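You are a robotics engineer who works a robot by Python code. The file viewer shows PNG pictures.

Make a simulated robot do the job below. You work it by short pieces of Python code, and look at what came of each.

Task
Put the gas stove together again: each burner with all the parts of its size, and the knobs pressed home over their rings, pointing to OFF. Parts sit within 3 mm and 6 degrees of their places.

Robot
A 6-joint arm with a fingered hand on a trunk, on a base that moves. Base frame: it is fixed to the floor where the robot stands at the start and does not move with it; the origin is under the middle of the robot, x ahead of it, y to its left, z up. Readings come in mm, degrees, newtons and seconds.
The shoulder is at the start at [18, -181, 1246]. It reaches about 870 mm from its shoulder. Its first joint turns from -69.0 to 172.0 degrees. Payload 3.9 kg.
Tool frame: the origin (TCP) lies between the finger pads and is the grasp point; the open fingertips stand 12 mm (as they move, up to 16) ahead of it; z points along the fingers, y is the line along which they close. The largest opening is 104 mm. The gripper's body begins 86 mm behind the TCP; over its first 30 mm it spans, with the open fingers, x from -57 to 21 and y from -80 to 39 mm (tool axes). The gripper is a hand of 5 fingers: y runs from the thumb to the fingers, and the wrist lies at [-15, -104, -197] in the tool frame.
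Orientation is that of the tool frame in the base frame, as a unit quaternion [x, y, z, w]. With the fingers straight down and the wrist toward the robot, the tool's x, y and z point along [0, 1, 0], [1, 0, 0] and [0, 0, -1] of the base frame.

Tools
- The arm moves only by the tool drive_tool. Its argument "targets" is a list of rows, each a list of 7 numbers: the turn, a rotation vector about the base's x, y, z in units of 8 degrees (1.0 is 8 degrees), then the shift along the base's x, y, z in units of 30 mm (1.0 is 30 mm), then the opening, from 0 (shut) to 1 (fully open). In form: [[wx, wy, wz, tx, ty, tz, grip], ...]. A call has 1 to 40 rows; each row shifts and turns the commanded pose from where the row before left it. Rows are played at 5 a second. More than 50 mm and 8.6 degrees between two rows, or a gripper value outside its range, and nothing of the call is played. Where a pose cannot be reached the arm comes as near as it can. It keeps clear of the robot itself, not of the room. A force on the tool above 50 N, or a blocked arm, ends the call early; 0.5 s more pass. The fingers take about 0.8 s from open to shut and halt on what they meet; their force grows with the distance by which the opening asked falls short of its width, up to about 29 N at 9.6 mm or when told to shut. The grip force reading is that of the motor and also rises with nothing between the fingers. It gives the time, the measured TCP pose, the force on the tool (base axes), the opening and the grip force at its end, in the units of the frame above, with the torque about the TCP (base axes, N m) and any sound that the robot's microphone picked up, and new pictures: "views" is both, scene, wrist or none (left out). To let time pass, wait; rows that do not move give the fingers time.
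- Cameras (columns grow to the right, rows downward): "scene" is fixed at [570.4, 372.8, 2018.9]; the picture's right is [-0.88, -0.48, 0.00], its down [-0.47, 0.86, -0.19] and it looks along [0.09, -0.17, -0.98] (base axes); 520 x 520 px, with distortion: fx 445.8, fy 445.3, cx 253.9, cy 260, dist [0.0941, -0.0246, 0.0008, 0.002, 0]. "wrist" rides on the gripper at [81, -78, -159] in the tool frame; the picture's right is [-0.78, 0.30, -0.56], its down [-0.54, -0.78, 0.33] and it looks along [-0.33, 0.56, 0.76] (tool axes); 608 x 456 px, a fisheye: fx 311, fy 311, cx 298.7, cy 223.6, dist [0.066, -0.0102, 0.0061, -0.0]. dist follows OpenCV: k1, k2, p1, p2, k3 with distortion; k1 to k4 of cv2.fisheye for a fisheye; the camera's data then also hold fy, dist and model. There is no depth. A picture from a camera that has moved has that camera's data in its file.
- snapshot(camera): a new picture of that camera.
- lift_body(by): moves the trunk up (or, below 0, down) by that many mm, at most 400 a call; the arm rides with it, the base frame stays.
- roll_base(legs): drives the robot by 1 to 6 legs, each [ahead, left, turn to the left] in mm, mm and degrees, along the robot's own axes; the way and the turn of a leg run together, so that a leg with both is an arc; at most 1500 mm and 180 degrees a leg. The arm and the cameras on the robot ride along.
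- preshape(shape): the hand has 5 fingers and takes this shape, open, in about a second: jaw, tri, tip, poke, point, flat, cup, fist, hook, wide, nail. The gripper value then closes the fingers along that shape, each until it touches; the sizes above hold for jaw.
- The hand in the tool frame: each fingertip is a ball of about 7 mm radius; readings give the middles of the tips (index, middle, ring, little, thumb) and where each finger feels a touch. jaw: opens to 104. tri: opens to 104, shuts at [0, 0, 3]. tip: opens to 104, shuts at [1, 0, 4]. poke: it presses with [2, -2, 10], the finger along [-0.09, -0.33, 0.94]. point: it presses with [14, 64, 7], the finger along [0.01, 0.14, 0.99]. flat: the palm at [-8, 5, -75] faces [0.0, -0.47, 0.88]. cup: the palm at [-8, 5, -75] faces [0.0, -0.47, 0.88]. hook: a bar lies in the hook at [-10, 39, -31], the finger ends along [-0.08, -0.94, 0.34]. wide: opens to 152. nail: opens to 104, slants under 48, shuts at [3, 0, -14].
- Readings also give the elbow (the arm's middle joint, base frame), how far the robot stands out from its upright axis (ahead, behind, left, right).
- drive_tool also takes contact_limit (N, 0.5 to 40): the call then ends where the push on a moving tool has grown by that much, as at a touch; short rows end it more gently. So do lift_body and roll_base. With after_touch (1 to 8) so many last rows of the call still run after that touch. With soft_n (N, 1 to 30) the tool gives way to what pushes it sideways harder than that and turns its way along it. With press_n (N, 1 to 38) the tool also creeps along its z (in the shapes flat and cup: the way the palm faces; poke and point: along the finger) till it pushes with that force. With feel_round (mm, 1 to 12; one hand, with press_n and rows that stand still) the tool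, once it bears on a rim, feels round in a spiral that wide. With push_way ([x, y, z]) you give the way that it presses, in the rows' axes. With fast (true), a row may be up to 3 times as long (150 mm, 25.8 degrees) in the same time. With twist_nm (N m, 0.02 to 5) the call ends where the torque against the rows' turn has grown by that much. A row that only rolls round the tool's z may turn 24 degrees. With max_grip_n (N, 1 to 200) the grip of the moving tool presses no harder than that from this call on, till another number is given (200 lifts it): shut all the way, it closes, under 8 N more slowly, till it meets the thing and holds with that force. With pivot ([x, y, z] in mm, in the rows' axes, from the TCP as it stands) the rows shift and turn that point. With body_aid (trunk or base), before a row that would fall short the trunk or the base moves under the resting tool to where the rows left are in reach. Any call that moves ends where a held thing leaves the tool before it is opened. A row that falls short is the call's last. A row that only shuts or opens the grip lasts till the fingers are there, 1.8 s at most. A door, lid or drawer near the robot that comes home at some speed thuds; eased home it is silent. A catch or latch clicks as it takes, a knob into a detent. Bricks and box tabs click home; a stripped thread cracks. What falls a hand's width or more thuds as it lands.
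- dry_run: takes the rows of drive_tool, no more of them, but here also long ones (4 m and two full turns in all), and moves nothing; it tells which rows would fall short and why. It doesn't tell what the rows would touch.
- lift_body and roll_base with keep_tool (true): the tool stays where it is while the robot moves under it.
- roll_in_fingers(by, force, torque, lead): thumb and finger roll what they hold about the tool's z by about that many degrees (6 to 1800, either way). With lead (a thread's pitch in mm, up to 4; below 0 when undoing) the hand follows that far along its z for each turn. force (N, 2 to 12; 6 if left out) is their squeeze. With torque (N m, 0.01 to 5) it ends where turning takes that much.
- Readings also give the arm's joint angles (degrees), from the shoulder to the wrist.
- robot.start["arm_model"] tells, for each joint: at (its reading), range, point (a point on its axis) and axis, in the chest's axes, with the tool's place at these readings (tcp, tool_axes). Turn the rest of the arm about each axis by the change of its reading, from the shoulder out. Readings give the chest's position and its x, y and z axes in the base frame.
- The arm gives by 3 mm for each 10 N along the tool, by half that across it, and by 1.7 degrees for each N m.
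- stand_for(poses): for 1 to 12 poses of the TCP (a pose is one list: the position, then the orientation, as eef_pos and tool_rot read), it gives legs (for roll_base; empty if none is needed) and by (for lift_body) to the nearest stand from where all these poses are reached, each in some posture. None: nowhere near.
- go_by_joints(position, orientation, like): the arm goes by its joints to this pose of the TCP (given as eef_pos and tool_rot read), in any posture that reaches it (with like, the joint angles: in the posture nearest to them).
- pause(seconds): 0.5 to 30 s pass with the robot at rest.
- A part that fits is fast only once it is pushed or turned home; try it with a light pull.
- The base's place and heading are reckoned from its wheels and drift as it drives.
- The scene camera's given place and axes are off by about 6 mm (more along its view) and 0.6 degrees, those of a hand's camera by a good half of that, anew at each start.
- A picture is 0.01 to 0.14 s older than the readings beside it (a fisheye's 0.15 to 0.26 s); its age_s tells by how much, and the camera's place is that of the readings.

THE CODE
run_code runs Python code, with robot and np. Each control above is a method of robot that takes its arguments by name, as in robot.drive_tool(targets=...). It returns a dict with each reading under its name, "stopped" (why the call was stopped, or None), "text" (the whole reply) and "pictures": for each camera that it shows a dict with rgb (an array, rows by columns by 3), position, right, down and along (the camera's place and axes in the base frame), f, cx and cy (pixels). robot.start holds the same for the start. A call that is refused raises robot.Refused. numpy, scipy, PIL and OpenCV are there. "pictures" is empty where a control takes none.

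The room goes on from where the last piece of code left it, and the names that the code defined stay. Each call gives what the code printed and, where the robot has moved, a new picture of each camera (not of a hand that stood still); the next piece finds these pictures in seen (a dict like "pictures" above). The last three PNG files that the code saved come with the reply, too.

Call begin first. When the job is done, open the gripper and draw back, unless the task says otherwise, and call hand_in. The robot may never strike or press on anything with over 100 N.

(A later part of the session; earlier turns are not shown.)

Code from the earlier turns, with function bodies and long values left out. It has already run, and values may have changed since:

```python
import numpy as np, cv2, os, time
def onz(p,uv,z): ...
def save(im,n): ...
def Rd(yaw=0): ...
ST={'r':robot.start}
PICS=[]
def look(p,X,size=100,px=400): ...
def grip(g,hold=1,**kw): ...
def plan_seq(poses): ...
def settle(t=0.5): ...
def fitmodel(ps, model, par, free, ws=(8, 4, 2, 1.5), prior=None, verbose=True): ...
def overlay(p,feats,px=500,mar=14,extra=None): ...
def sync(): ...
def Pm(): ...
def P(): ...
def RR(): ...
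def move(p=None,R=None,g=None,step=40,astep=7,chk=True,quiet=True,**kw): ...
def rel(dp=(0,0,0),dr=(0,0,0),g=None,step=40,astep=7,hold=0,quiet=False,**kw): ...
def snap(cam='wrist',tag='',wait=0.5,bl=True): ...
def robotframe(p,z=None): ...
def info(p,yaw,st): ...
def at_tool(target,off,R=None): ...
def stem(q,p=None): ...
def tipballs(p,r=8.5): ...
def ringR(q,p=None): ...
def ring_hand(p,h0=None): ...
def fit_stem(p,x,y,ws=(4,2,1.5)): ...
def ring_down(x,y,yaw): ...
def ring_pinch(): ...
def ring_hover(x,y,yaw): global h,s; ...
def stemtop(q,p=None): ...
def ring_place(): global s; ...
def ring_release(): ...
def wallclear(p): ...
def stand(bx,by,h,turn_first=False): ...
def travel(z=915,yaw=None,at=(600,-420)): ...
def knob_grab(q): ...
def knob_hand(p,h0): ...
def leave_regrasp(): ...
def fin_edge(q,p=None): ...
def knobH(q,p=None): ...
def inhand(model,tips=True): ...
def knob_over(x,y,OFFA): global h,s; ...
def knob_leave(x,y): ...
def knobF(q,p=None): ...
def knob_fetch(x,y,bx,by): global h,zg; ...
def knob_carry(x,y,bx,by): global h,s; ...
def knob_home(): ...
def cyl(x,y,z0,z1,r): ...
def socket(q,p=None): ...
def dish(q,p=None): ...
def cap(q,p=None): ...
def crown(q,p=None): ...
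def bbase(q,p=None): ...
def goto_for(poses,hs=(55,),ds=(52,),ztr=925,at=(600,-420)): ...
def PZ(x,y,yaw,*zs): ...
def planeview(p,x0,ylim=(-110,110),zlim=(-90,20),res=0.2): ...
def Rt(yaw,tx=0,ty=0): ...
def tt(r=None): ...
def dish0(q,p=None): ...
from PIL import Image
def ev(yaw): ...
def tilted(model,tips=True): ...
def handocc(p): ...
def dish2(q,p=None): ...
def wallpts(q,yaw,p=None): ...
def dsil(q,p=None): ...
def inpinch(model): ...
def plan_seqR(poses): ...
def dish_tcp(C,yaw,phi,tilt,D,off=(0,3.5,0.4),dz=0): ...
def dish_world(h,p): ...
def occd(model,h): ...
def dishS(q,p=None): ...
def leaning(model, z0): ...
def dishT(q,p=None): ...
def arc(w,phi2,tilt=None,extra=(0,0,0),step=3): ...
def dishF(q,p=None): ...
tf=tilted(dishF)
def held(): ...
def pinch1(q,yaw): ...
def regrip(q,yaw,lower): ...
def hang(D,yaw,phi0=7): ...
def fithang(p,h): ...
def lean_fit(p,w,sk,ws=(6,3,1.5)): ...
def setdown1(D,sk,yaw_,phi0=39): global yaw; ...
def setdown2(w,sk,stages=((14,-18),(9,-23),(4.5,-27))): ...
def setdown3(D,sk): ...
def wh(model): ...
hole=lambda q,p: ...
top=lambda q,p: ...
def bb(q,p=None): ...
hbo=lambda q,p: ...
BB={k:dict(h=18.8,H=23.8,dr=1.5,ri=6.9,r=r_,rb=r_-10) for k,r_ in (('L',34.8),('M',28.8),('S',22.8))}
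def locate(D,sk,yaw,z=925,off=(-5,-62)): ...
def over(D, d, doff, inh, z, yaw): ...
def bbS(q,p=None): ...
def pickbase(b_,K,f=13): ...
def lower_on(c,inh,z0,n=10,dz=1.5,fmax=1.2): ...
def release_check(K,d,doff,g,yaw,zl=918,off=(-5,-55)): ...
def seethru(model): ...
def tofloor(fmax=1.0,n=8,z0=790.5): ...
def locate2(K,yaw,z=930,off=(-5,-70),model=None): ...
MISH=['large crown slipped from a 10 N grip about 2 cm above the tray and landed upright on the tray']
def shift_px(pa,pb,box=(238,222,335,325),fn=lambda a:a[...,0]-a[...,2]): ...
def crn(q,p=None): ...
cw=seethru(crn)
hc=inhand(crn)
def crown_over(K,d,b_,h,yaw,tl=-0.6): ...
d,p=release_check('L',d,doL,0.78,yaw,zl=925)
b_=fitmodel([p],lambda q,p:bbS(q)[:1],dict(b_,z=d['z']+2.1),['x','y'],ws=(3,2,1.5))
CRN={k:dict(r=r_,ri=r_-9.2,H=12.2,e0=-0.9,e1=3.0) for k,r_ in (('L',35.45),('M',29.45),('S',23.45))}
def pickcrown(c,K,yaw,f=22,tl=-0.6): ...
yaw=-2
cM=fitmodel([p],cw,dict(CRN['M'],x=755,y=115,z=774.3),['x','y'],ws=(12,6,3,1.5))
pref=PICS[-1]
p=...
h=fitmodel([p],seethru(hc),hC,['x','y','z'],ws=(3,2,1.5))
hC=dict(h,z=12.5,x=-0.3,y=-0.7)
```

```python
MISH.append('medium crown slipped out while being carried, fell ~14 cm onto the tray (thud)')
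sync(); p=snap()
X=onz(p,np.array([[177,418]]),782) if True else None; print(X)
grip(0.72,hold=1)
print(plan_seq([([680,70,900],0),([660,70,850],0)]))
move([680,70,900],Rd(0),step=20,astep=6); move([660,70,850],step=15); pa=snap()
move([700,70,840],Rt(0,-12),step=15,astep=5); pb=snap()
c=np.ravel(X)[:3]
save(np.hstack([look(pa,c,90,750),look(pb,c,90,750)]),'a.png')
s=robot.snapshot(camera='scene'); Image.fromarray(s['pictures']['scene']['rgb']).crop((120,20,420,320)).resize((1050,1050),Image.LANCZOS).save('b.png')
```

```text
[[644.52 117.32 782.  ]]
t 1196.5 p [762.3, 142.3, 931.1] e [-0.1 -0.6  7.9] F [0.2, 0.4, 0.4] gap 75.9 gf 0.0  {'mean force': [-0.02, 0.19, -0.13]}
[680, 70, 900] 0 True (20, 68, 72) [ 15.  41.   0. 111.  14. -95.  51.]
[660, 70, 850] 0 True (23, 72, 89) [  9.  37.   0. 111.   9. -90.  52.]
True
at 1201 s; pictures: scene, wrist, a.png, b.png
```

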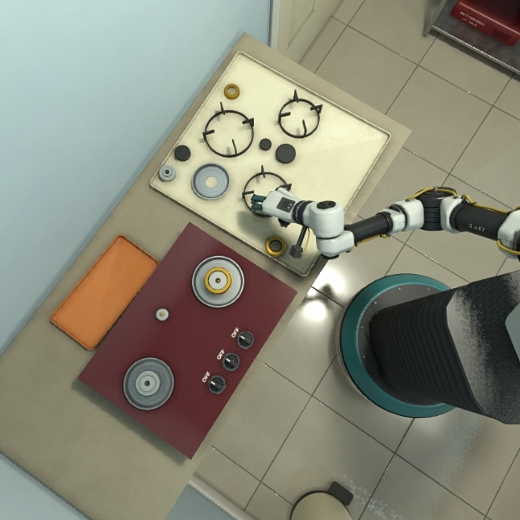

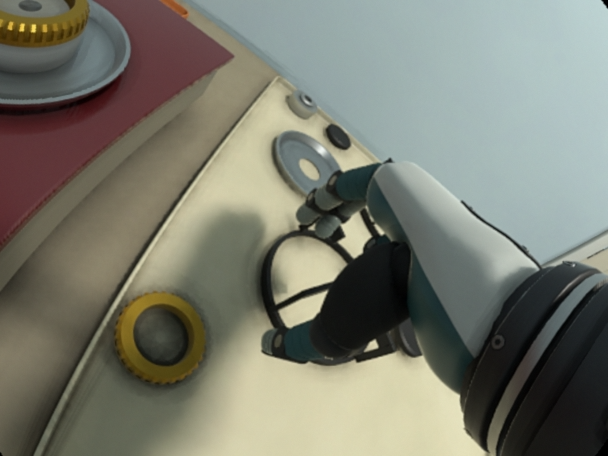

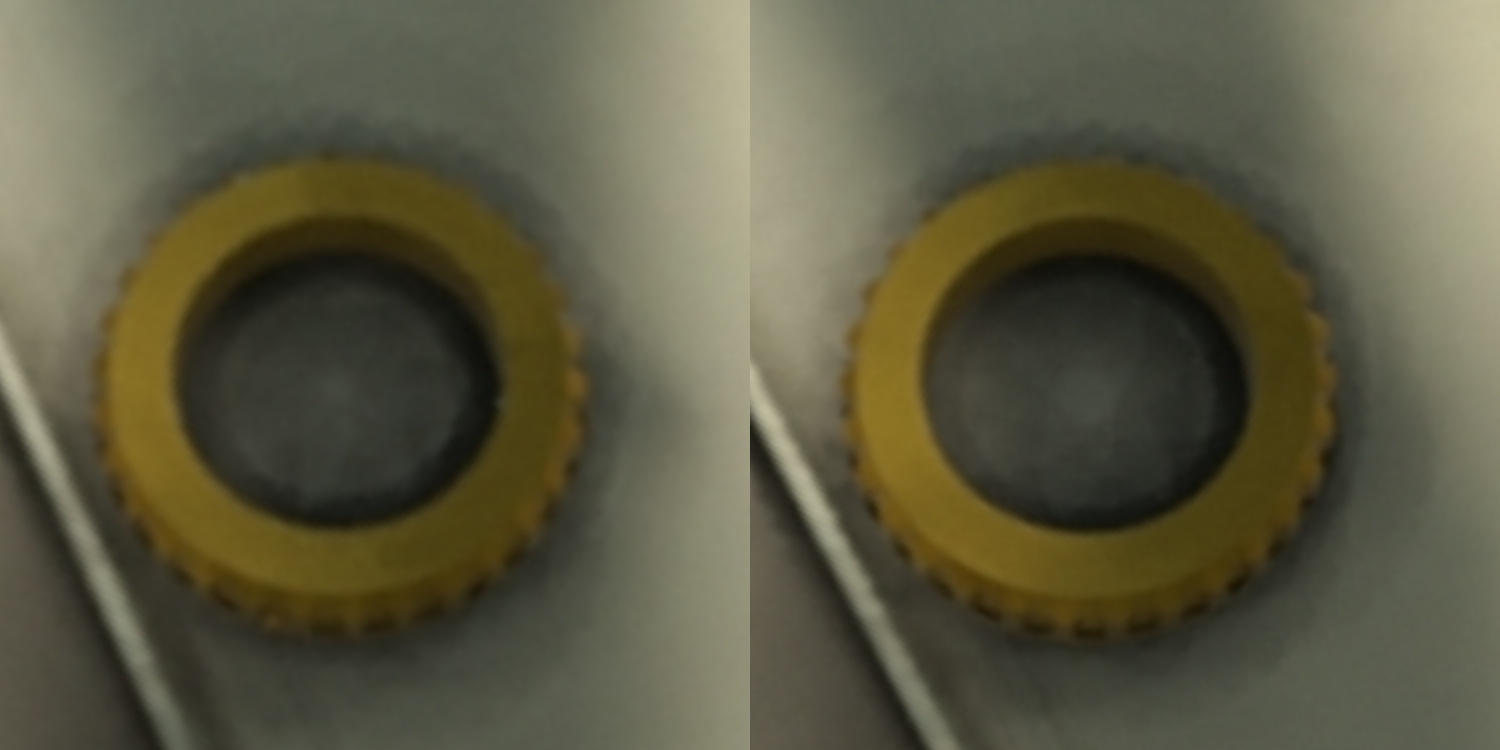

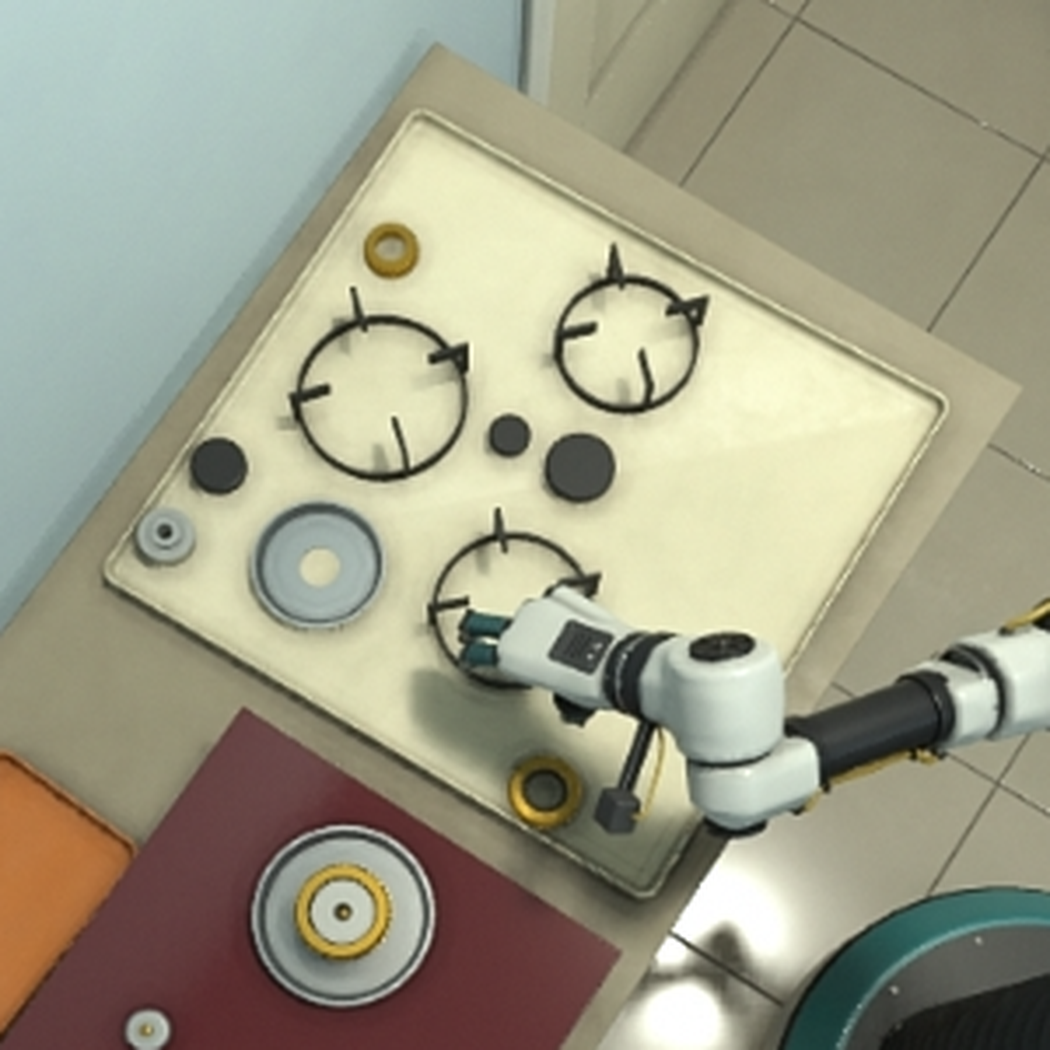

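```python
cM=fitmodel([pa],cw,dict(CRN['M'],x=644.5,y=122,z=774.3),['x','y'],ws=(10,5,3,1.5))
old=[q for q in PICS if q['cam']=='wrist' and abs(q['tcp'][0]-755)<3 and abs(q['tcp'][2]-860)<3 and abs(q['tcp'][1]-70)<3][-1]
old2=[q for q in PICS if q['cam']=='wrist' and abs(q['tcp'][0]-755)<3 and abs(q['tcp'][2]-803)<3][-1]
co=np.array([754.7,115.5,780.]); cn=np.array([cM['x'],cM['y'],780.])
move(old['tcp']-co+cn,old['R'],step=15,astep=5); pn=snap()
move(old2['tcp']-co+cn+[0,0,25],old2['R'],step=15,astep=5); move(old2['tcp']-co+cn,step=8); pn2=snap()
g=lambda im:(255*(im/255.)**0.65).astype(np.uint8)
save(np.vstack([np.hstack([g(look(old,co,75,600)),g(look(pn,cn,75,600))]),np.hstack([g(look(old2,co,75,600)),g(look(pn2,cn,75,600))])]),'a.png')
```

```text
{'x': 646.52, 'y': 121.27, 'frac': 0.22, 'rms': 0.64}
at 1206 s; pictures: scene, wrist, a.png
```

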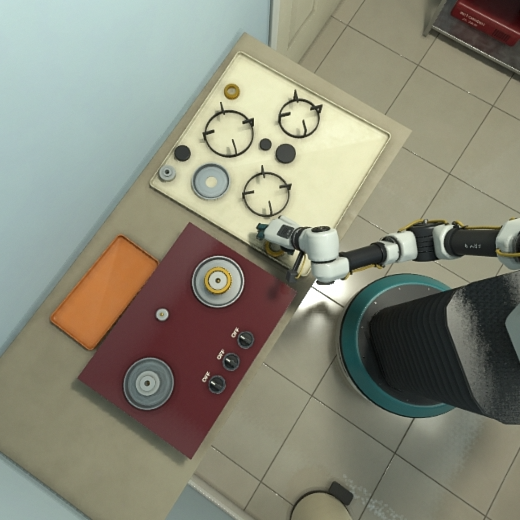

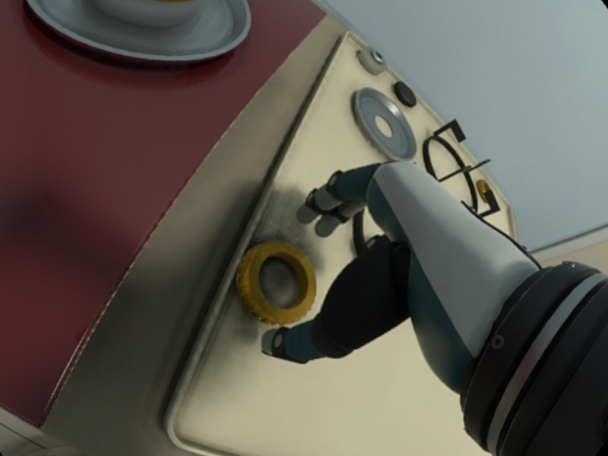

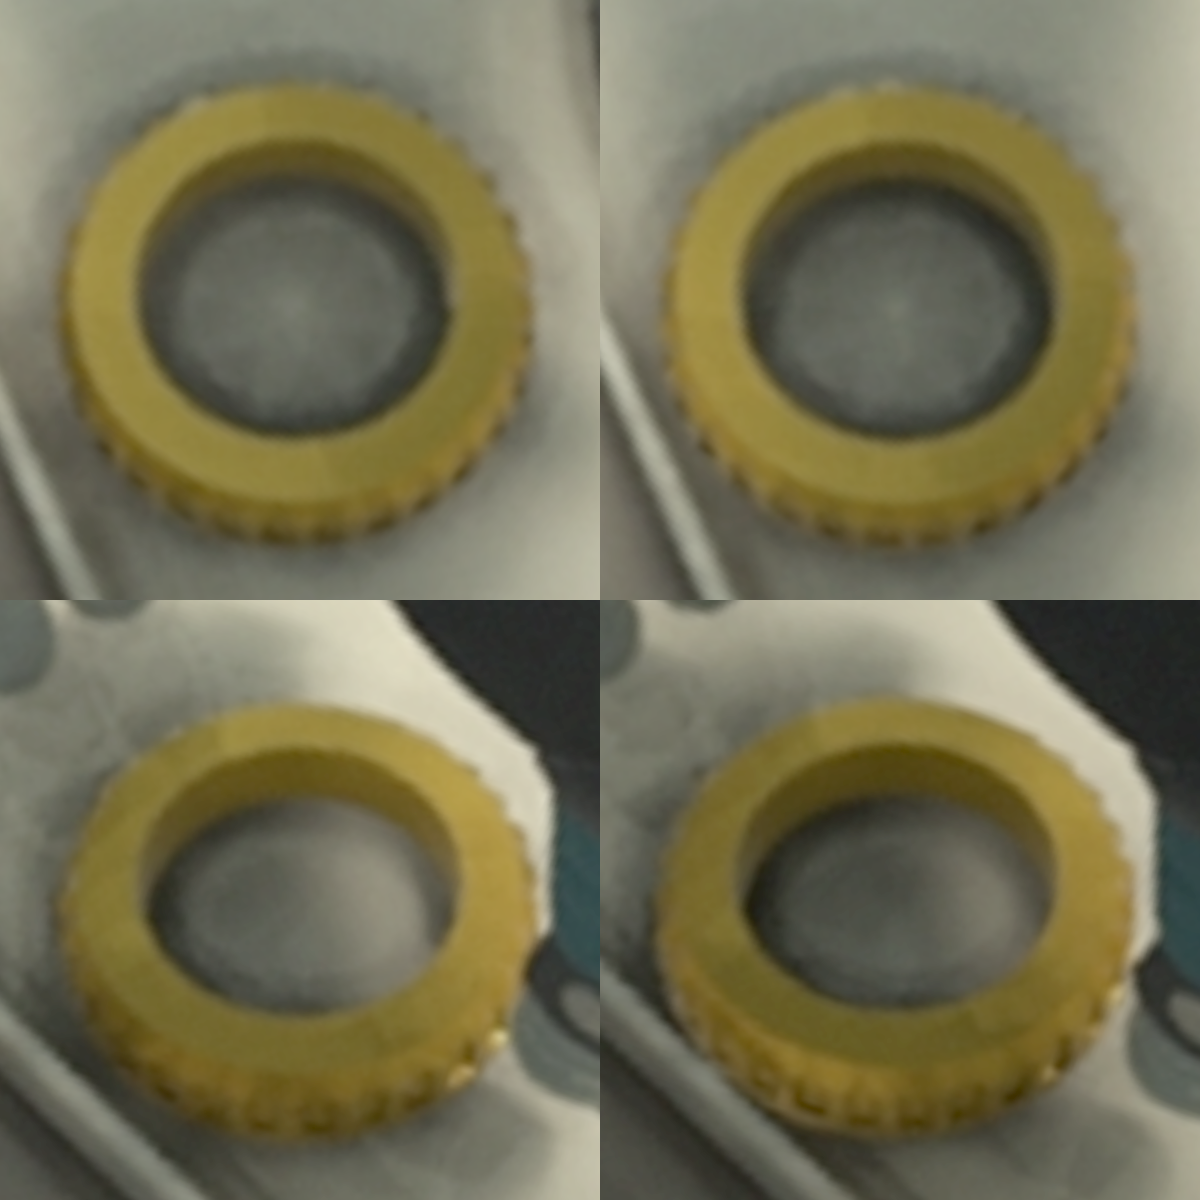

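```python
for st in ([-20,130,25,52],[0,130,25,52],[0,100,25,52],[10,100,30,52],[20,80,28,52]):
    print(st,[info([x,y,z],y_,st) for x,y,z,y_ in ((646,121,786,0),(640,-100,803,0),(754,-154,795,0),(754,-154,795,10))])
```

```text
[-20, 130, 25, 52] [((25, 134), [248, 39, 911]), ((46, 101), [235, -182, 946]), ((45, 57), [343, -107, 1004]), ((41, 47), [350, -111, 1017])]
[0, 130, 25, 52] [((24, 138), [251, 38, 901]), ((45, 94), [239, -200, 949]), ((55, 74), [339, -127, 985]), ((53, 66), [344, -134, 994])]
[0, 100, 25, 52] [((20, 136), [251, 33, 907]), ((42, 104), [242, -198, 930]), ((54, 81), [338, -142, 977]), ((55, 74), [342, -150, 985])]
[10, 100, 30, 52] [((26, 138), [260, 13, 894]), ((39, 72), [257, -255, 977]), ((55, 84), [337, -178, 976]), ((56, 78), [339, -187, 985])]
[20, 80, 28, 52] [((20, 138), [258, 19, 898]), ((38, 88), [255, -239, 939]), ((52, 94), [338, -184, 963]), ((54, 88), [341, -195, 971])]
at 1206 s; pictures: none, as the robot has not moved
```

```python
move([648,115,870],step=20); move([700,80,930],Rd(10),step=25); stand(0,100,27,True)
move([760,-200,855],Rd(0),step=25,astep=6); pa=snap()
move([700,-190,835],Rt(0,-28),step=15,astep=5); pb=snap()
kL=fitmodel([pa],wh(cap),dict(x=754,y=-150,z=774.3,h0=4,h1=11,r=30),['x','y'],ws=(14,7,3,1.5))
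kL=fitmodel([pa,pb],wh(cap),kL,['x','y','h0','h1','r'],ws=(4,2,1.5))
kS=fitmodel([pa],wh(cap),dict(kL,x=820+kL['x']-754,y=-150+kL['y']+154,r=18),['x','y'],ws=(10,5,3,1.5))
kS=fitmodel([pa,pb],wh(cap),kS,['x','y','r'],ws=(4,2,1.5))
save(np.hstack([overlay(pa,cap(kL)+cap(kS),px=750),g(look(pb,[kL['x']+10,kL['y'],782],100,750))]),'a.png')
```

```text
base [ 4.9 97.6 26.8] t 1211.1 p [652.7, -98.8, 931.1] e [-0.2 -0.3 -8. ] F [-0.2, -0.9, -0.2] gap 76.0 gf 0.0  
{'x': 758.38, 'y': -135.75, 'frac': 0.99, 'rms': 0.35}
{'x': 757.86, 'y': -135.77, 'h0': 1.98, 'h1': 14.1, 'r': 29.58, 'frac': 0.88, 'rms': 0.35}
{'x': 825.33, 'y': -130.69, 'frac': 0.57, 'rms': 0.28}
{'x': 824.01, 'y': -130.79, 'r': 16.99, 'frac': 0.64, 'rms': 0.47}
at 1216 s; pictures: scene, wrist, a.png
```

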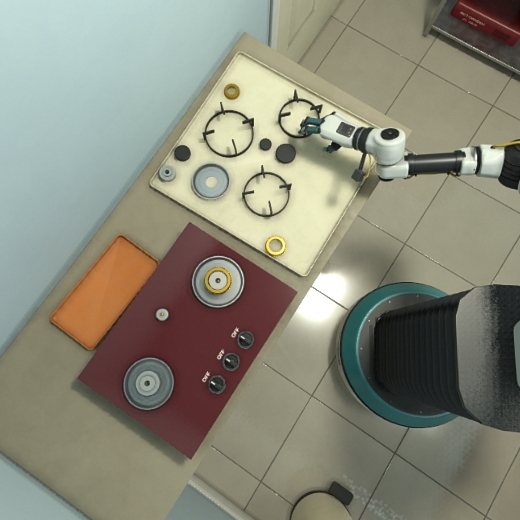

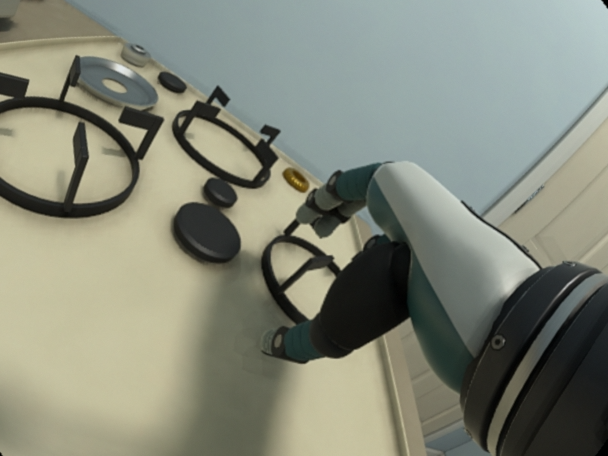

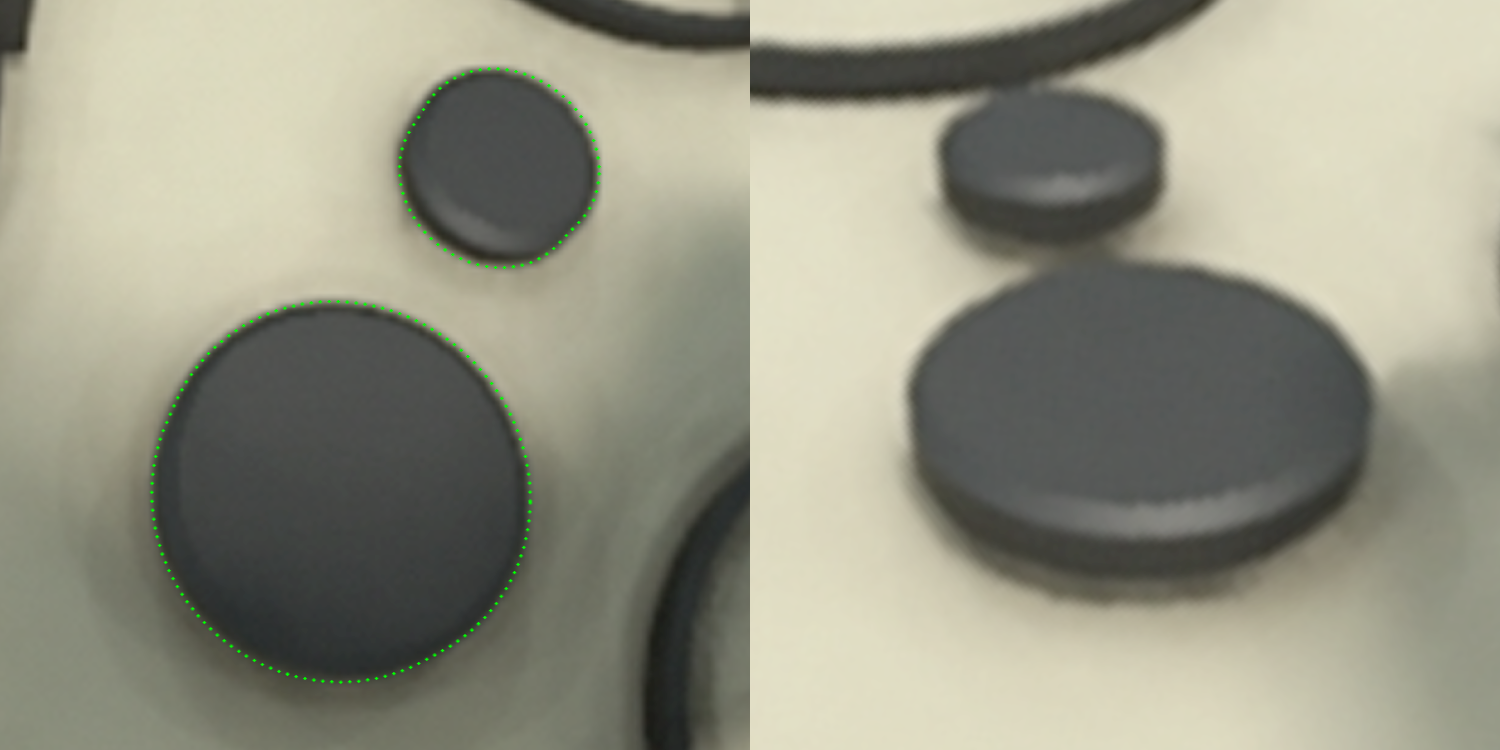

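```python
def grabcrown(c,K,yaw,f=20,tl=0.0):
    g_=(2*c['r']+11)/104; R=Rt(yaw,tl)
    move([c['x'],c['y'],835],R,g=g_,step=20,astep=6); move([c['x'],c['y'],803],step=10); p=snap()
    c=fitmodel([p],cw,dict(c,**CRN[K]),['x','y'],ws=(8,5,3,1.5)); a=overlay(p,crn(c),px=500,mar=30)
    move([c['x'],c['y'],795],step=4)
    F=tofloor(fmax=2.0,z0=789); assert Pm()[2]<790
    gg=max(0,(2*c['r']-25)/104)
    grip(gg,hold=3,max_grip_n=10); settle(); tt()
    grip(gg,hold=3,max_grip_n=f); settle(); tt(); assert held()
    rel([0,0,ST['r']['mean force'][2]/1.4+5],step=1.5,quiet=True); p=snap(wait=0.7); tt(); assert held()
    h=fitmodel([p],seethru(hc),dict(CRN[K],x=-0.5,y=0.5,z=12,tx=0,ty=0),['x','y'],ws=(4,2,1.5))
    save(np.hstack([a,overlay(p,hc(h,p),px=500,mar=20)]),'a.png'); return h
move([690,-150,870],Rd(0),step=15,astep=6); move([650,70,865],step=25); p=snap()
cM=fitmodel([p],cw,dict(CRN['M'],x=646,y=121,z=774.3),['x','y'],ws=(12,6,3,1.5))
hC=grabcrown(cM,'M',-2)
```

```text
{'x': 646.26, 'y': 120.62, 'frac': 0.29, 'rms': 0.59}
{'x': 647.17, 'y': 119.68, 'frac': 0.5, 'rms': 0.31}
  z 786.0 Fz 2.42 gap 70.1 gf 0.0 I(42.2,4.7|-) M(42.9,3.7|42.6,11.7) R(-7.1,-55.9|-) L(-8.0,-61.1|-) T(-43.0,2.6|-) 
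t 1230.3 p [647.0, 119.3, 785.8] e [-0.3 -0.  -2.3] F [-0.2, -0.4, 1.6] gap 52.0 gf 9.8  {'mean force': [0.29, -0.1, 2.65], 'touch': [[9.9, 29.9, 6.0], [-7.4, 27.4, 4.2], None, None, [1.5, -30.1, 4.2]]}
  z 785.8 Fz 2.18 gap 52.0 gf 9.5 I(32.7,4.2|30.0,5.7) M(32.0,3.0|27.2,4.2) R(-6.3,-64.2|-) L(-6.0,-70.2|-) T(-35.3,2.6|-29.6,4.3) 
t 1231.6 p [647.3, 119.8, 785.9] e [-0.2 -0.  -2.1] F [1.2, 0.3, 1.9] gap 49.3 gf 19.9  {'mean force': [0.53, -0.3, 2.23], 'touch': [[8.8, 28.4, 5.1], [-8.5, 27.4, 4.3], None, None, [0.8, -29.8, 4.5]]}
  z 785.9 Fz 2.02 gap 49.4 gf 19.9 I(31.8,3.6|29.1,5.2) M(31.6,2.5|27.1,4.0) R(-3.9,-64.9|-) L(-5.4,-71.0|-) T(-33.3,3.4|-30.1,4.9) 
  z 792.2 Fz -1.67 gap 48.3 gf 19.7 I(31.8,3.6|27.6,3.8) M(30.4,3.3|26.6,3.7) R(-3.9,-64.9|-) L(-5.4,-71.0|-) T(-33.3,3.4|-29.0,2.9) 
{'x': 0.57, 'y': 0.91, 'frac': 0.37, 'rms': 0.37}
at 1235 s; pictures: scene, wrist, a.png
```

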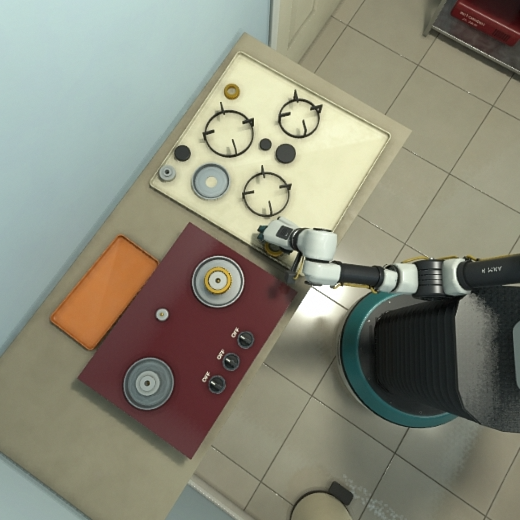

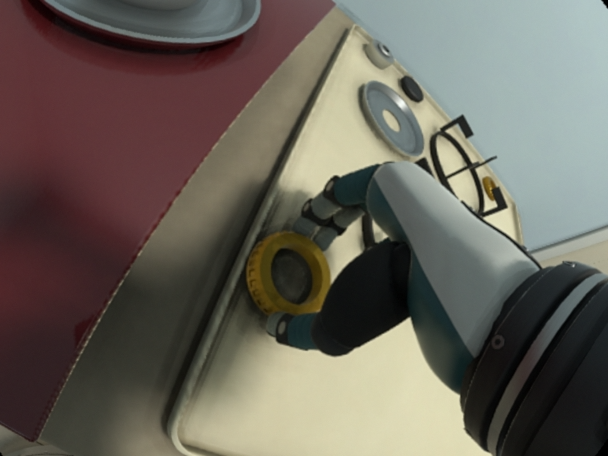

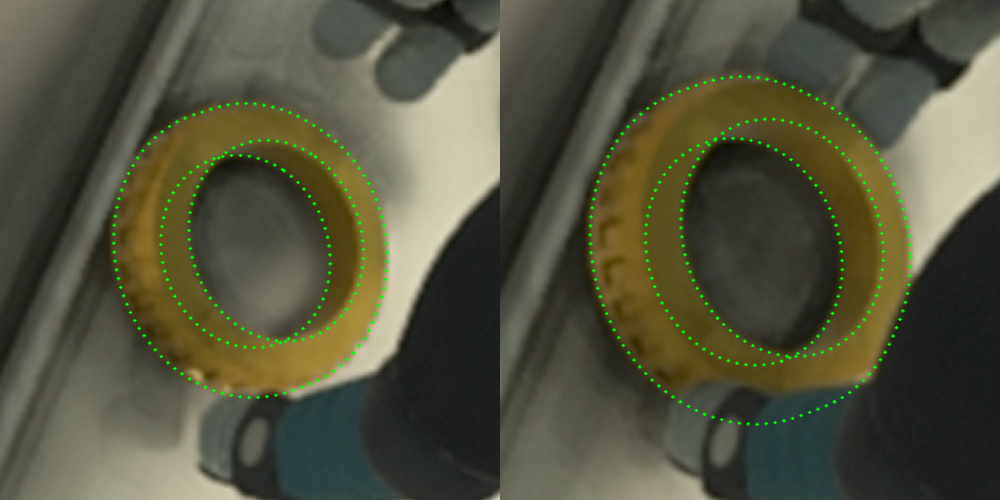

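```python
seq=[([612,75,793],Rd(-5)),([610,-80,793],Rd(-20)),([675,-128,795],Rd(-35)),([680,-128,805],Rd(-35)),([758,-135.7,805],Rd(-35))]
assert plan_seqR(seq)
for p_,R_ in seq[:4]:
    move(p_,R_,step=10,astep=3); assert held()
p=snap(); tt()
kL=fitmodel([p],wh(cap),kL,['x','y'],ws=(5,3,1.5))
move(at_tool([kL['x'],kL['y'],793],[0.5,0.5,12]),step=8)
for k in range(8):
    rel([0,0,-1.5],step=1.5,quiet=True); settle(); print(Pm(),ST['r']['mean force'])
    if ST['r']['mean force'][2]>0: break
tt(); p=snap(); save(g(look(p,P()+[0,0,-12],110,700)),'a.png')
```

```text
[612  75 793] True (24, 135, 204) [ 20.   3.   0.  96. -16. -81.  30.]
[610 -80 793] True (29, 106, 196) [  8.  27.   0. 104.  -0. -83.  51.]
[ 675 -128  795] True (32, 110, 168) [ 21.  29.   0.  85.  -3. -82.  58.]
[ 680 -128  805] True (32, 113, 162) [ 22.  29.   0.  84.  -3. -83.  57.]
[ 758. -136.  805.] True (37, 86, 100) [ 40.  27.   0.  57.  -7. -71.  51.]
  z 804.6 Fz -1.63 gap 47.7 gf 20.0 I(31.5,3.9|27.7,3.5) M(30.4,3.3|28.0,4.1) R(-3.9,-64.9|-) L(-5.4,-71.0|-) T(-34.2,3.2|-29.4,3.4) 
{'x': 756.49, 'y': -135.19, 'frac': 0.54, 'rms': 0.2}
[ 755.7 -134.5  802.8] [-0.22, 0.27, -1.71]
[ 755.6 -135.   800.3] [0.46, -0.51, -1.44]
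[ 756.1 -135.7  801.4] [0.24, -0.33, -0.75]
[ 756.1 -135.7  801.2] [-0.1, 0.21, 2.02]
  z 801.2 Fz 2.02 gap 47.5 gf 20.1 I(31.5,3.9|29.0,4.7) M(30.4,3.3|27.5,4.1) R(-3.9,-64.9|-) L(-5.4,-71.0|-) T(-34.1,2.9|-28.0,2.0)
at 1250 s; pictures: scene, wrist, a.png
```

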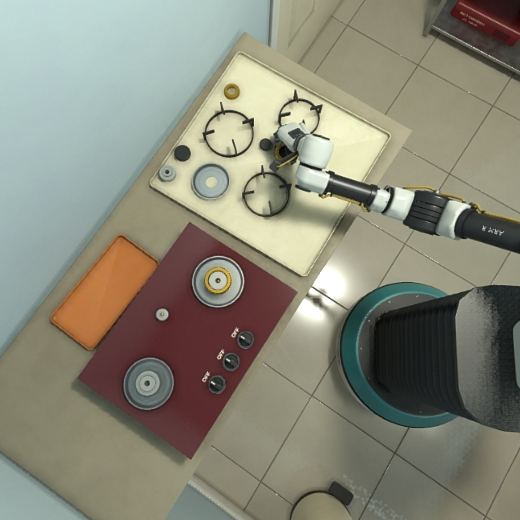

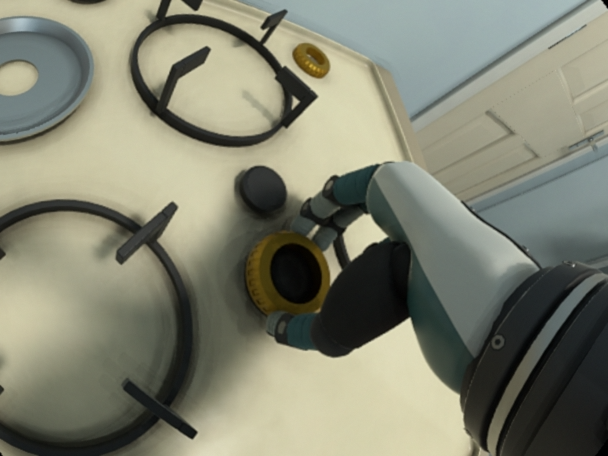

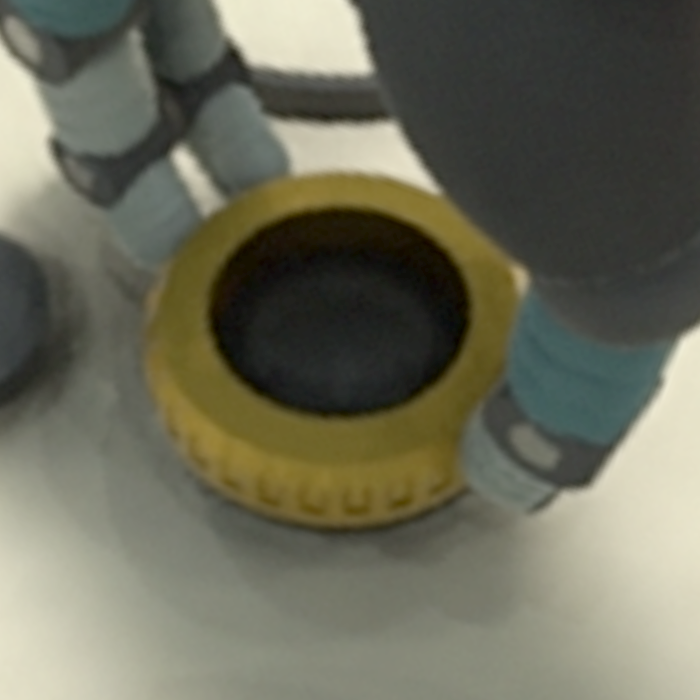

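```python
def deeper(K,dz=3.5,f=18):
    rel([0,0,ST['r']['mean force'][2]/1.4],step=2,quiet=True); settle(); z0=Pm()[2]; sync()
    grip((2*CRN[K]['r']+6)/104,hold=2); rel([0,0,-dz],step=1.2,quiet=True); settle(); tt()
    gg=max(0,(2*CRN[K]['r']-25)/104)
    grip(gg,hold=3,max_grip_n=10); grip(gg,hold=2,max_grip_n=f); p0=snap(); tt(); assert held()
    rel([0,0,6],step=1.5,quiet=True); p=snap(wait=1); tt(); assert held()
    for k in range(2):
        rel([0,0,14],step=14,quiet=True); rel([0,0,-14],step=14,quiet=True)
    p2=snap(wait=1); tt(); print(shift_px(p,p2,box=(244,230,325,318))); assert held()
    h=fitmodel([p2],seethru(hc),dict(CRN[K],x=0,y=0.5,z=12-dz,tx=0,ty=0),['x','y'],ws=(4,2,1.5))
    h2=fitmodel([p2],seethru(hc),h,['x','y','z','tx','ty'],ws=(2,1.5))
    save(np.hstack([overlay(p2,hc(h,p2),px=600,mar=20),g(look(p2,P()+[0,0,-12],110,600))]),'a.png'); return h
hC=deeper('M')
```

```text
t 1252.9 p [756.1, -135.6, 801.3] e [  0.2   0.  -34.8] F [0.4, 0.5, 0.1] gap 65.2 gf 0.0  {'mean force': [0.12, 0.05, 0.05]}
  z 796.0 Fz 0.2 gap 65.2 gf 0.0 I(39.3,4.2|-) M(38.4,4.1|-) R(-7.5,-55.3|-) L(-8.5,-61.9|-) T(-40.6,2.6|-) 
t 1255.7 p [757.4, -135.3, 796.1] e [  0.2   0.  -34.8] F [-0.3, 1.2, -0.7] gap 51.6 gf 10.1  {'mean force': [-0.05, -0.11, 0.27], 'touch': [[7.7, 28.1, 3.5], [-6.8, 27.0, 4.9], None, None, [1.2, -29.9, 2.5]]}
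t 1256.3 p [757.4, -135.4, 796.1] e [  0.2  -0.1 -34.8] F [0.9, -0.2, 0.1] gap 50.0 gf 17.9  {'mean force': [0.35, 0.15, 0.04], 'touch': [[8.3, 28.5, 4.1], [-6.8, 26.9, 5.3], None, None, [-0.3, -29.5, 3.2]]}
  z 796.1 Fz 0.26 gap 49.3 gf 17.6 I(32.7,4.4|28.8,4.0) M(32.4,3.7|27.5,5.6) R(-4.9,-64.9|-) L(-4.5,-70.2|-) T(-34.1,3.4|-30.1,3.4) 
  z 802.1 Fz -1.54 gap 49.2 gf 17.9 I(32.7,4.4|27.3,3.9) M(31.3,4.0|27.1,4.1) R(-4.9,-64.9|-) L(-4.5,-70.2|-) T(-34.1,3.4|-29.9,3.5) 
  z 802.4 Fz -1.36 gap 49.1 gf 17.8 I(32.7,4.4|27.8,4.1) M(31.3,4.0|26.7,3.6) R(-4.9,-64.9|-) L(-4.5,-70.2|-) T(-35.1,2.9|-30.1,4.2) 
(array([-0.05,  0.02], dtype=float32), 0.999)
{'x': 0.98, 'y': 0.37, 'frac': 0.25, 'rms': 0.48}
{'x': 2.01, 'y': -1.16, 'z': 6.26, 'tx': 3.08, 'ty': -0.12, 'frac': 0.24, 'rms': 0.45}
at 1262 s; pictures: scene, wrist, a.png
```

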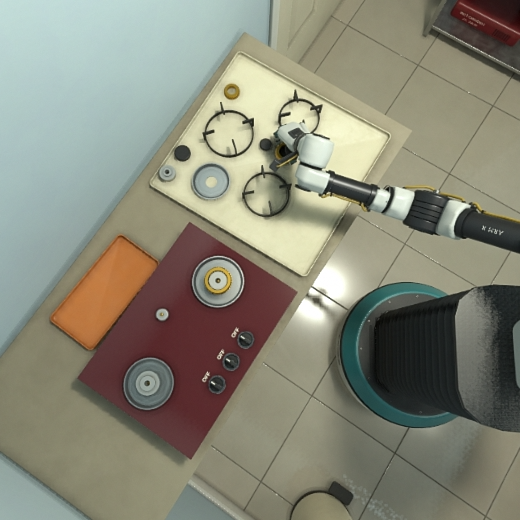

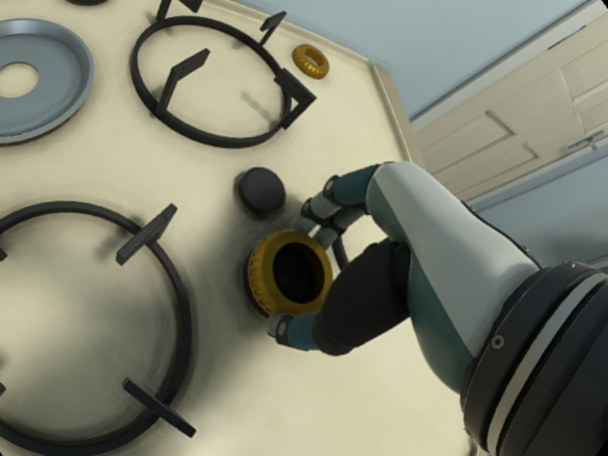

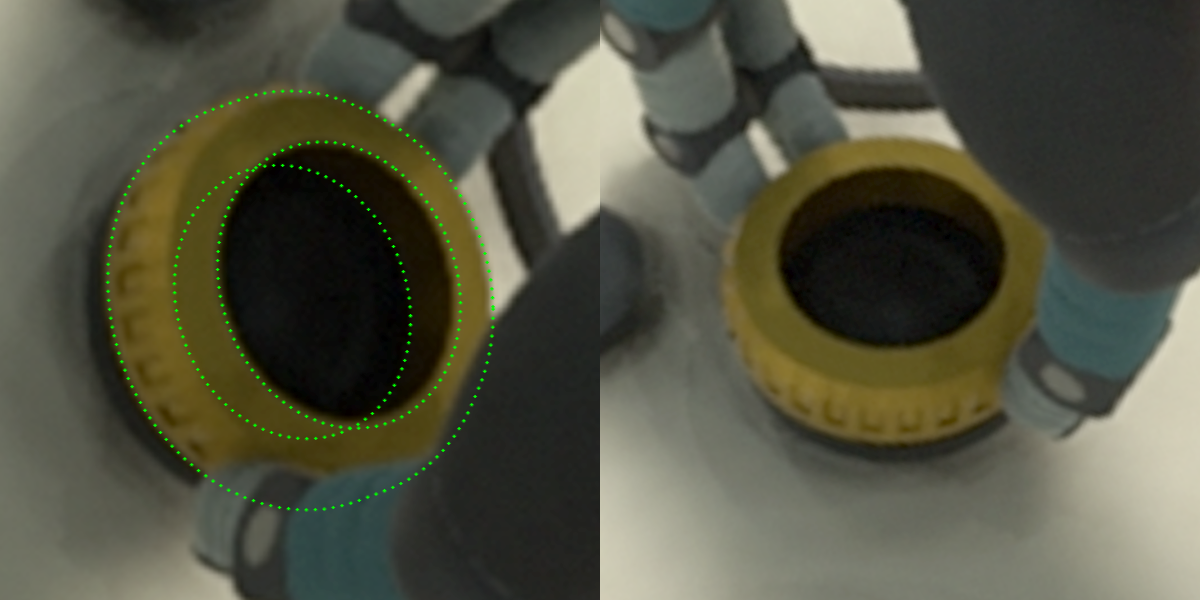

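```python
def crown_over(K,d,b_,h,yaw,tl=0):
    R=Rt(yaw,tl); off=lambda h:[h['x'],h['y'],h['z']]
    move(at_tool([b_['x'],b_['y'],893],off(h),R),R,step=12)
    for k in range(3):
        move(at_tool([b_['x'],b_['y'],881],off(h),R),R,step=4); p=snap()
        h=fitmodel([p],seethru(hc),h,['x','y'],ws=(3,2,1.5))
        b_=fitmodel([p],lambda q,p:bbS(q)[:1],b_,['x','y'],ws=(3,2,1.5))
        d=fitmodel([p],tf,d,['x','y','z'],ws=(3,1.5))
        e_=np.array([b_['x'],b_['y'],0])-(P()+RR()@off(h)); print('off',e_[:2].round(2))
        if np.hypot(*e_[:2])<0.7: break
    save(overlay(p,hc(h,p)+bbS(b_),px=700,mar=25),'a.png')
    return d,b_,h
hC=dict(hC,z=7.0,x=1.5,y=-0.3)
move([750,-135,860],step=10); tt(); travel(930,at=(640,-420)); tt(); assert held()
stand(0,200,65,False); tt(); assert held()
yaw=45
d,p=locate2('M',yaw,z=925,off=(-5,-62))
b_=fitmodel([p],bbS,dict(BB['M'],x=d['x']+0.2,y=d['y']-1.2,z=d['z']+2.1),['x','y'],ws=(3,2,1.5))
h=fitmodel([p],seethru(hc),hC,['x','y'],ws=(3,2,1.5))
d,b_,h=crown_over('M',d,b_,h,yaw)
lower_on([b_['x'],b_['y']],(h['x'],h['y']),884.5,n=8)
p=snap(); save(g(look(p,P()+[0,0,-8],110,700)),'b.png')
```

```text
z 860.9 Fz -2.3 gap 49.2 gf 18.6 I(32.7,4.4|28.5,3.8) M(30.7,3.8|27.1,4.1) R(-3.8,-66.5|-) L(-4.5,-70.2|-) T(-35.1,2.9|-29.9,3.4) 
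  z 930.0 Fz -0.4 gap 48.6 gf 17.6 I(31.5,3.5|28.5,3.7) M(30.0,2.7|26.2,4.1) R(-3.8,-66.5|-) L(-4.5,-70.2|-) T(-34.7,3.4|-29.4,4.6) 
base [ -1.2 203.5  64.9] t 1270.6 p [650.9, 603.5, 931.1] e [-0.3 -0.2 60. ] F [-0.6, 0.6, -1.1] gap 47.4 gf 18.2  {'touch': [[7.7, 29.2, 5.2], [-8.1, 26.1, 3.5], None, None, [1.4, -28.6, 3.1]]}
  z 931.1 Fz -1.45 gap 47.4 gf 18.5 I(33.2,4.2|29.6,5.5) M(31.8,3.8|26.3,4.0) R(-3.8,-66.5|-) L(-4.5,-70.2|-) T(-33.2,3.2|-29.7,2.5) 
{'x': 739.32, 'y': 611.25, 'z': 849.55, 'frac': 0.91, 'rms': 0.19}
{'x': 739.6, 'y': 610.08, 'frac': 0.74, 'rms': 0.51}
{'x': 5.55, 'y': -1.84, 'frac': 0.24, 'rms': 0.5}
{'x': 5.6, 'y': -2.34, 'frac': 0.2, 'rms': 0.52}
{'x': 741.22, 'y': 609.11, 'frac': 0.44, 'rms': 0.27}
{'x': 740.38, 'y': 610.09, 'z': 849.45, 'frac': 0.7, 'rms': 0.15}
off [ 2.21 -0.71]
{'x': 5.76, 'y': -1.94, 'frac': 0.16, 'rms': 0.61}
{'x': 738.63, 'y': 607.18, 'frac': 0.27, 'rms': 0.52}
{'x': 739.78, 'y': 609.88, 'z': 848.85, 'frac': 0.7, 'rms': 0.13}
off [-2.35 -2.61]
{'x': 5.92, 'y': -2.4, 'frac': 0.19, 'rms': 0.55}
{'x': 740.53, 'y': 608.69, 'frac': 0.32, 'rms': 0.26}
{'x': 739.96, 'y': 609.8, 'z': 849.06, 'frac': 0.68, 'rms': 0.13}
off [2.4  1.77]
[746.4 606.2 883. ] [746.8 607.8 887.9] [-1.94, -1.08, 5.94]
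  z 887.9 Fz 5.94 gap 45.7 gf 18.2 I(32.7,4.2|27.5,6.3) M(29.1,3.7|26.6,9.2) R(-3.8,-66.5|-) L(-4.5,-70.2|-) T(-33.1,3.0|-27.8,4.2) 
  (est reset: reading off by [0.4 1.7 4.9] [ 0.31 -0.38  0.04] )
at 1282 s; pictures: scene, wrist, a.png, b.png
```

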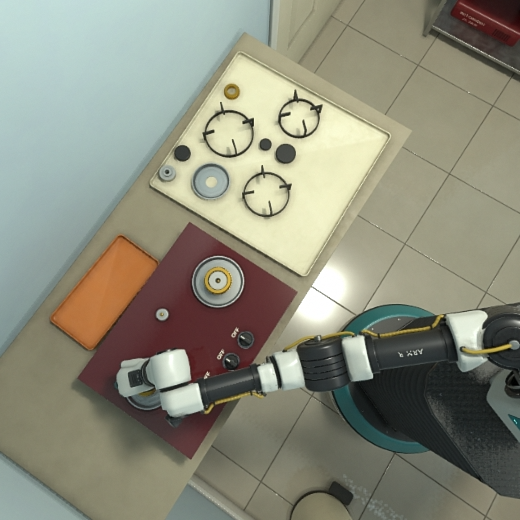

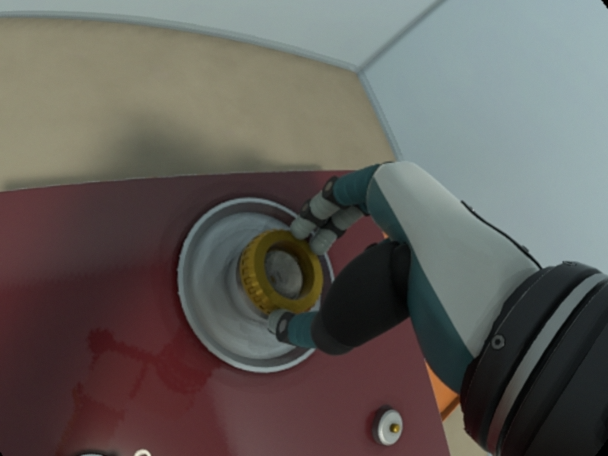

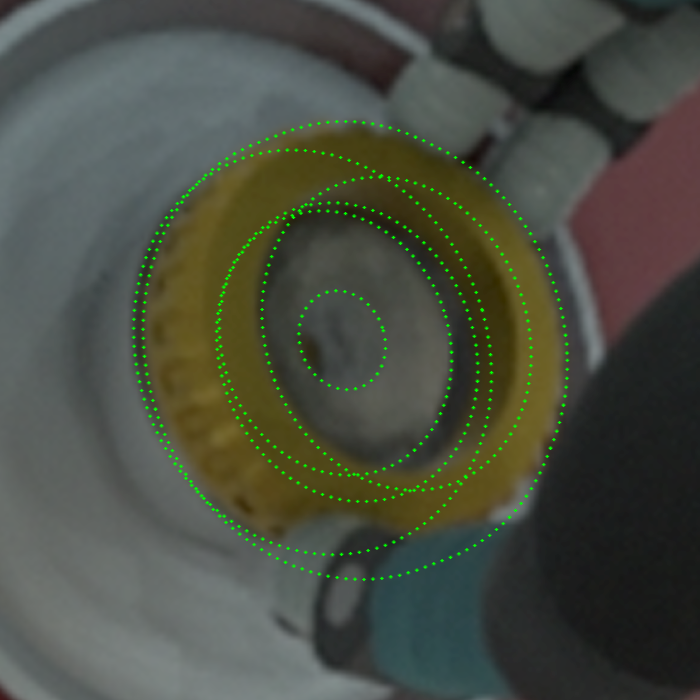

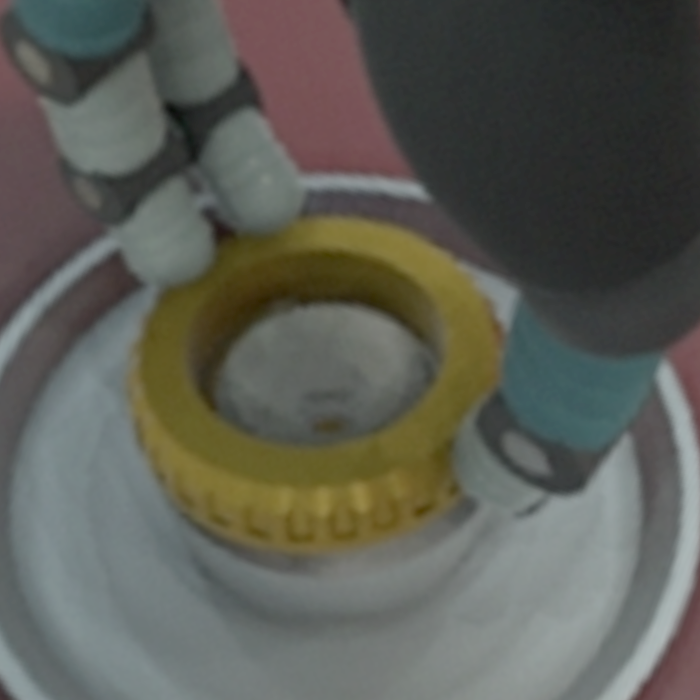

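```python
tc=seethru(tilted(crn,tips=False))
best=None
for ax,ay in ((0,0),(-4,4),(-6,0),(0,6),(4,4),(-4,-4)):
    q_=fitmodel([p],tc,dict(CRN['M'],x=741,y=609,z=873,ax=ax,ay=ay),['x','y','z','ax','ay'],ws=(6,4,2,1.5),verbose=False)
    print({k:round(float(q_[k]),2) for k in('x','y','z','ax','ay','frac')})
    if best is None or q_['frac']>best['frac']: best=q_
d=fitmodel([p],tf,d,['x','y','z'],ws=(3,1.5))
bx=dict(BB['M'],x=d['x']+0.25,y=d['y']-1.2,z=851.1)
save(overlay(p,tilted(crn,tips=False)(best,p)+bbS(bx),px=900,mar=15),'a.png')
```

```text
{'x': 743.62, 'y': 612.62, 'z': 873.53, 'ax': -2.62, 'ay': 5.09, 'frac': 0.35}
{'x': 743.61, 'y': 612.62, 'z': 873.53, 'ax': -2.62, 'ay': 5.09, 'frac': 0.35}
{'x': 743.61, 'y': 612.62, 'z': 873.53, 'ax': -2.61, 'ay': 5.09, 'frac': 0.35}
{'x': 743.61, 'y': 612.62, 'z': 873.53, 'ax': -2.62, 'ay': 5.09, 'frac': 0.35}
{'x': 743.62, 'y': 612.62, 'z': 873.53, 'ax': -2.62, 'ay': 5.09, 'frac': 0.35}
{'x': 743.61, 'y': 612.62, 'z': 873.53, 'ax': -2.62, 'ay': 5.09, 'frac': 0.35}
{'x': 740.46, 'y': 611.95, 'z': 849.49, 'frac': 0.7, 'rms': 0.14}
at 1282 s; pictures: a.png
```

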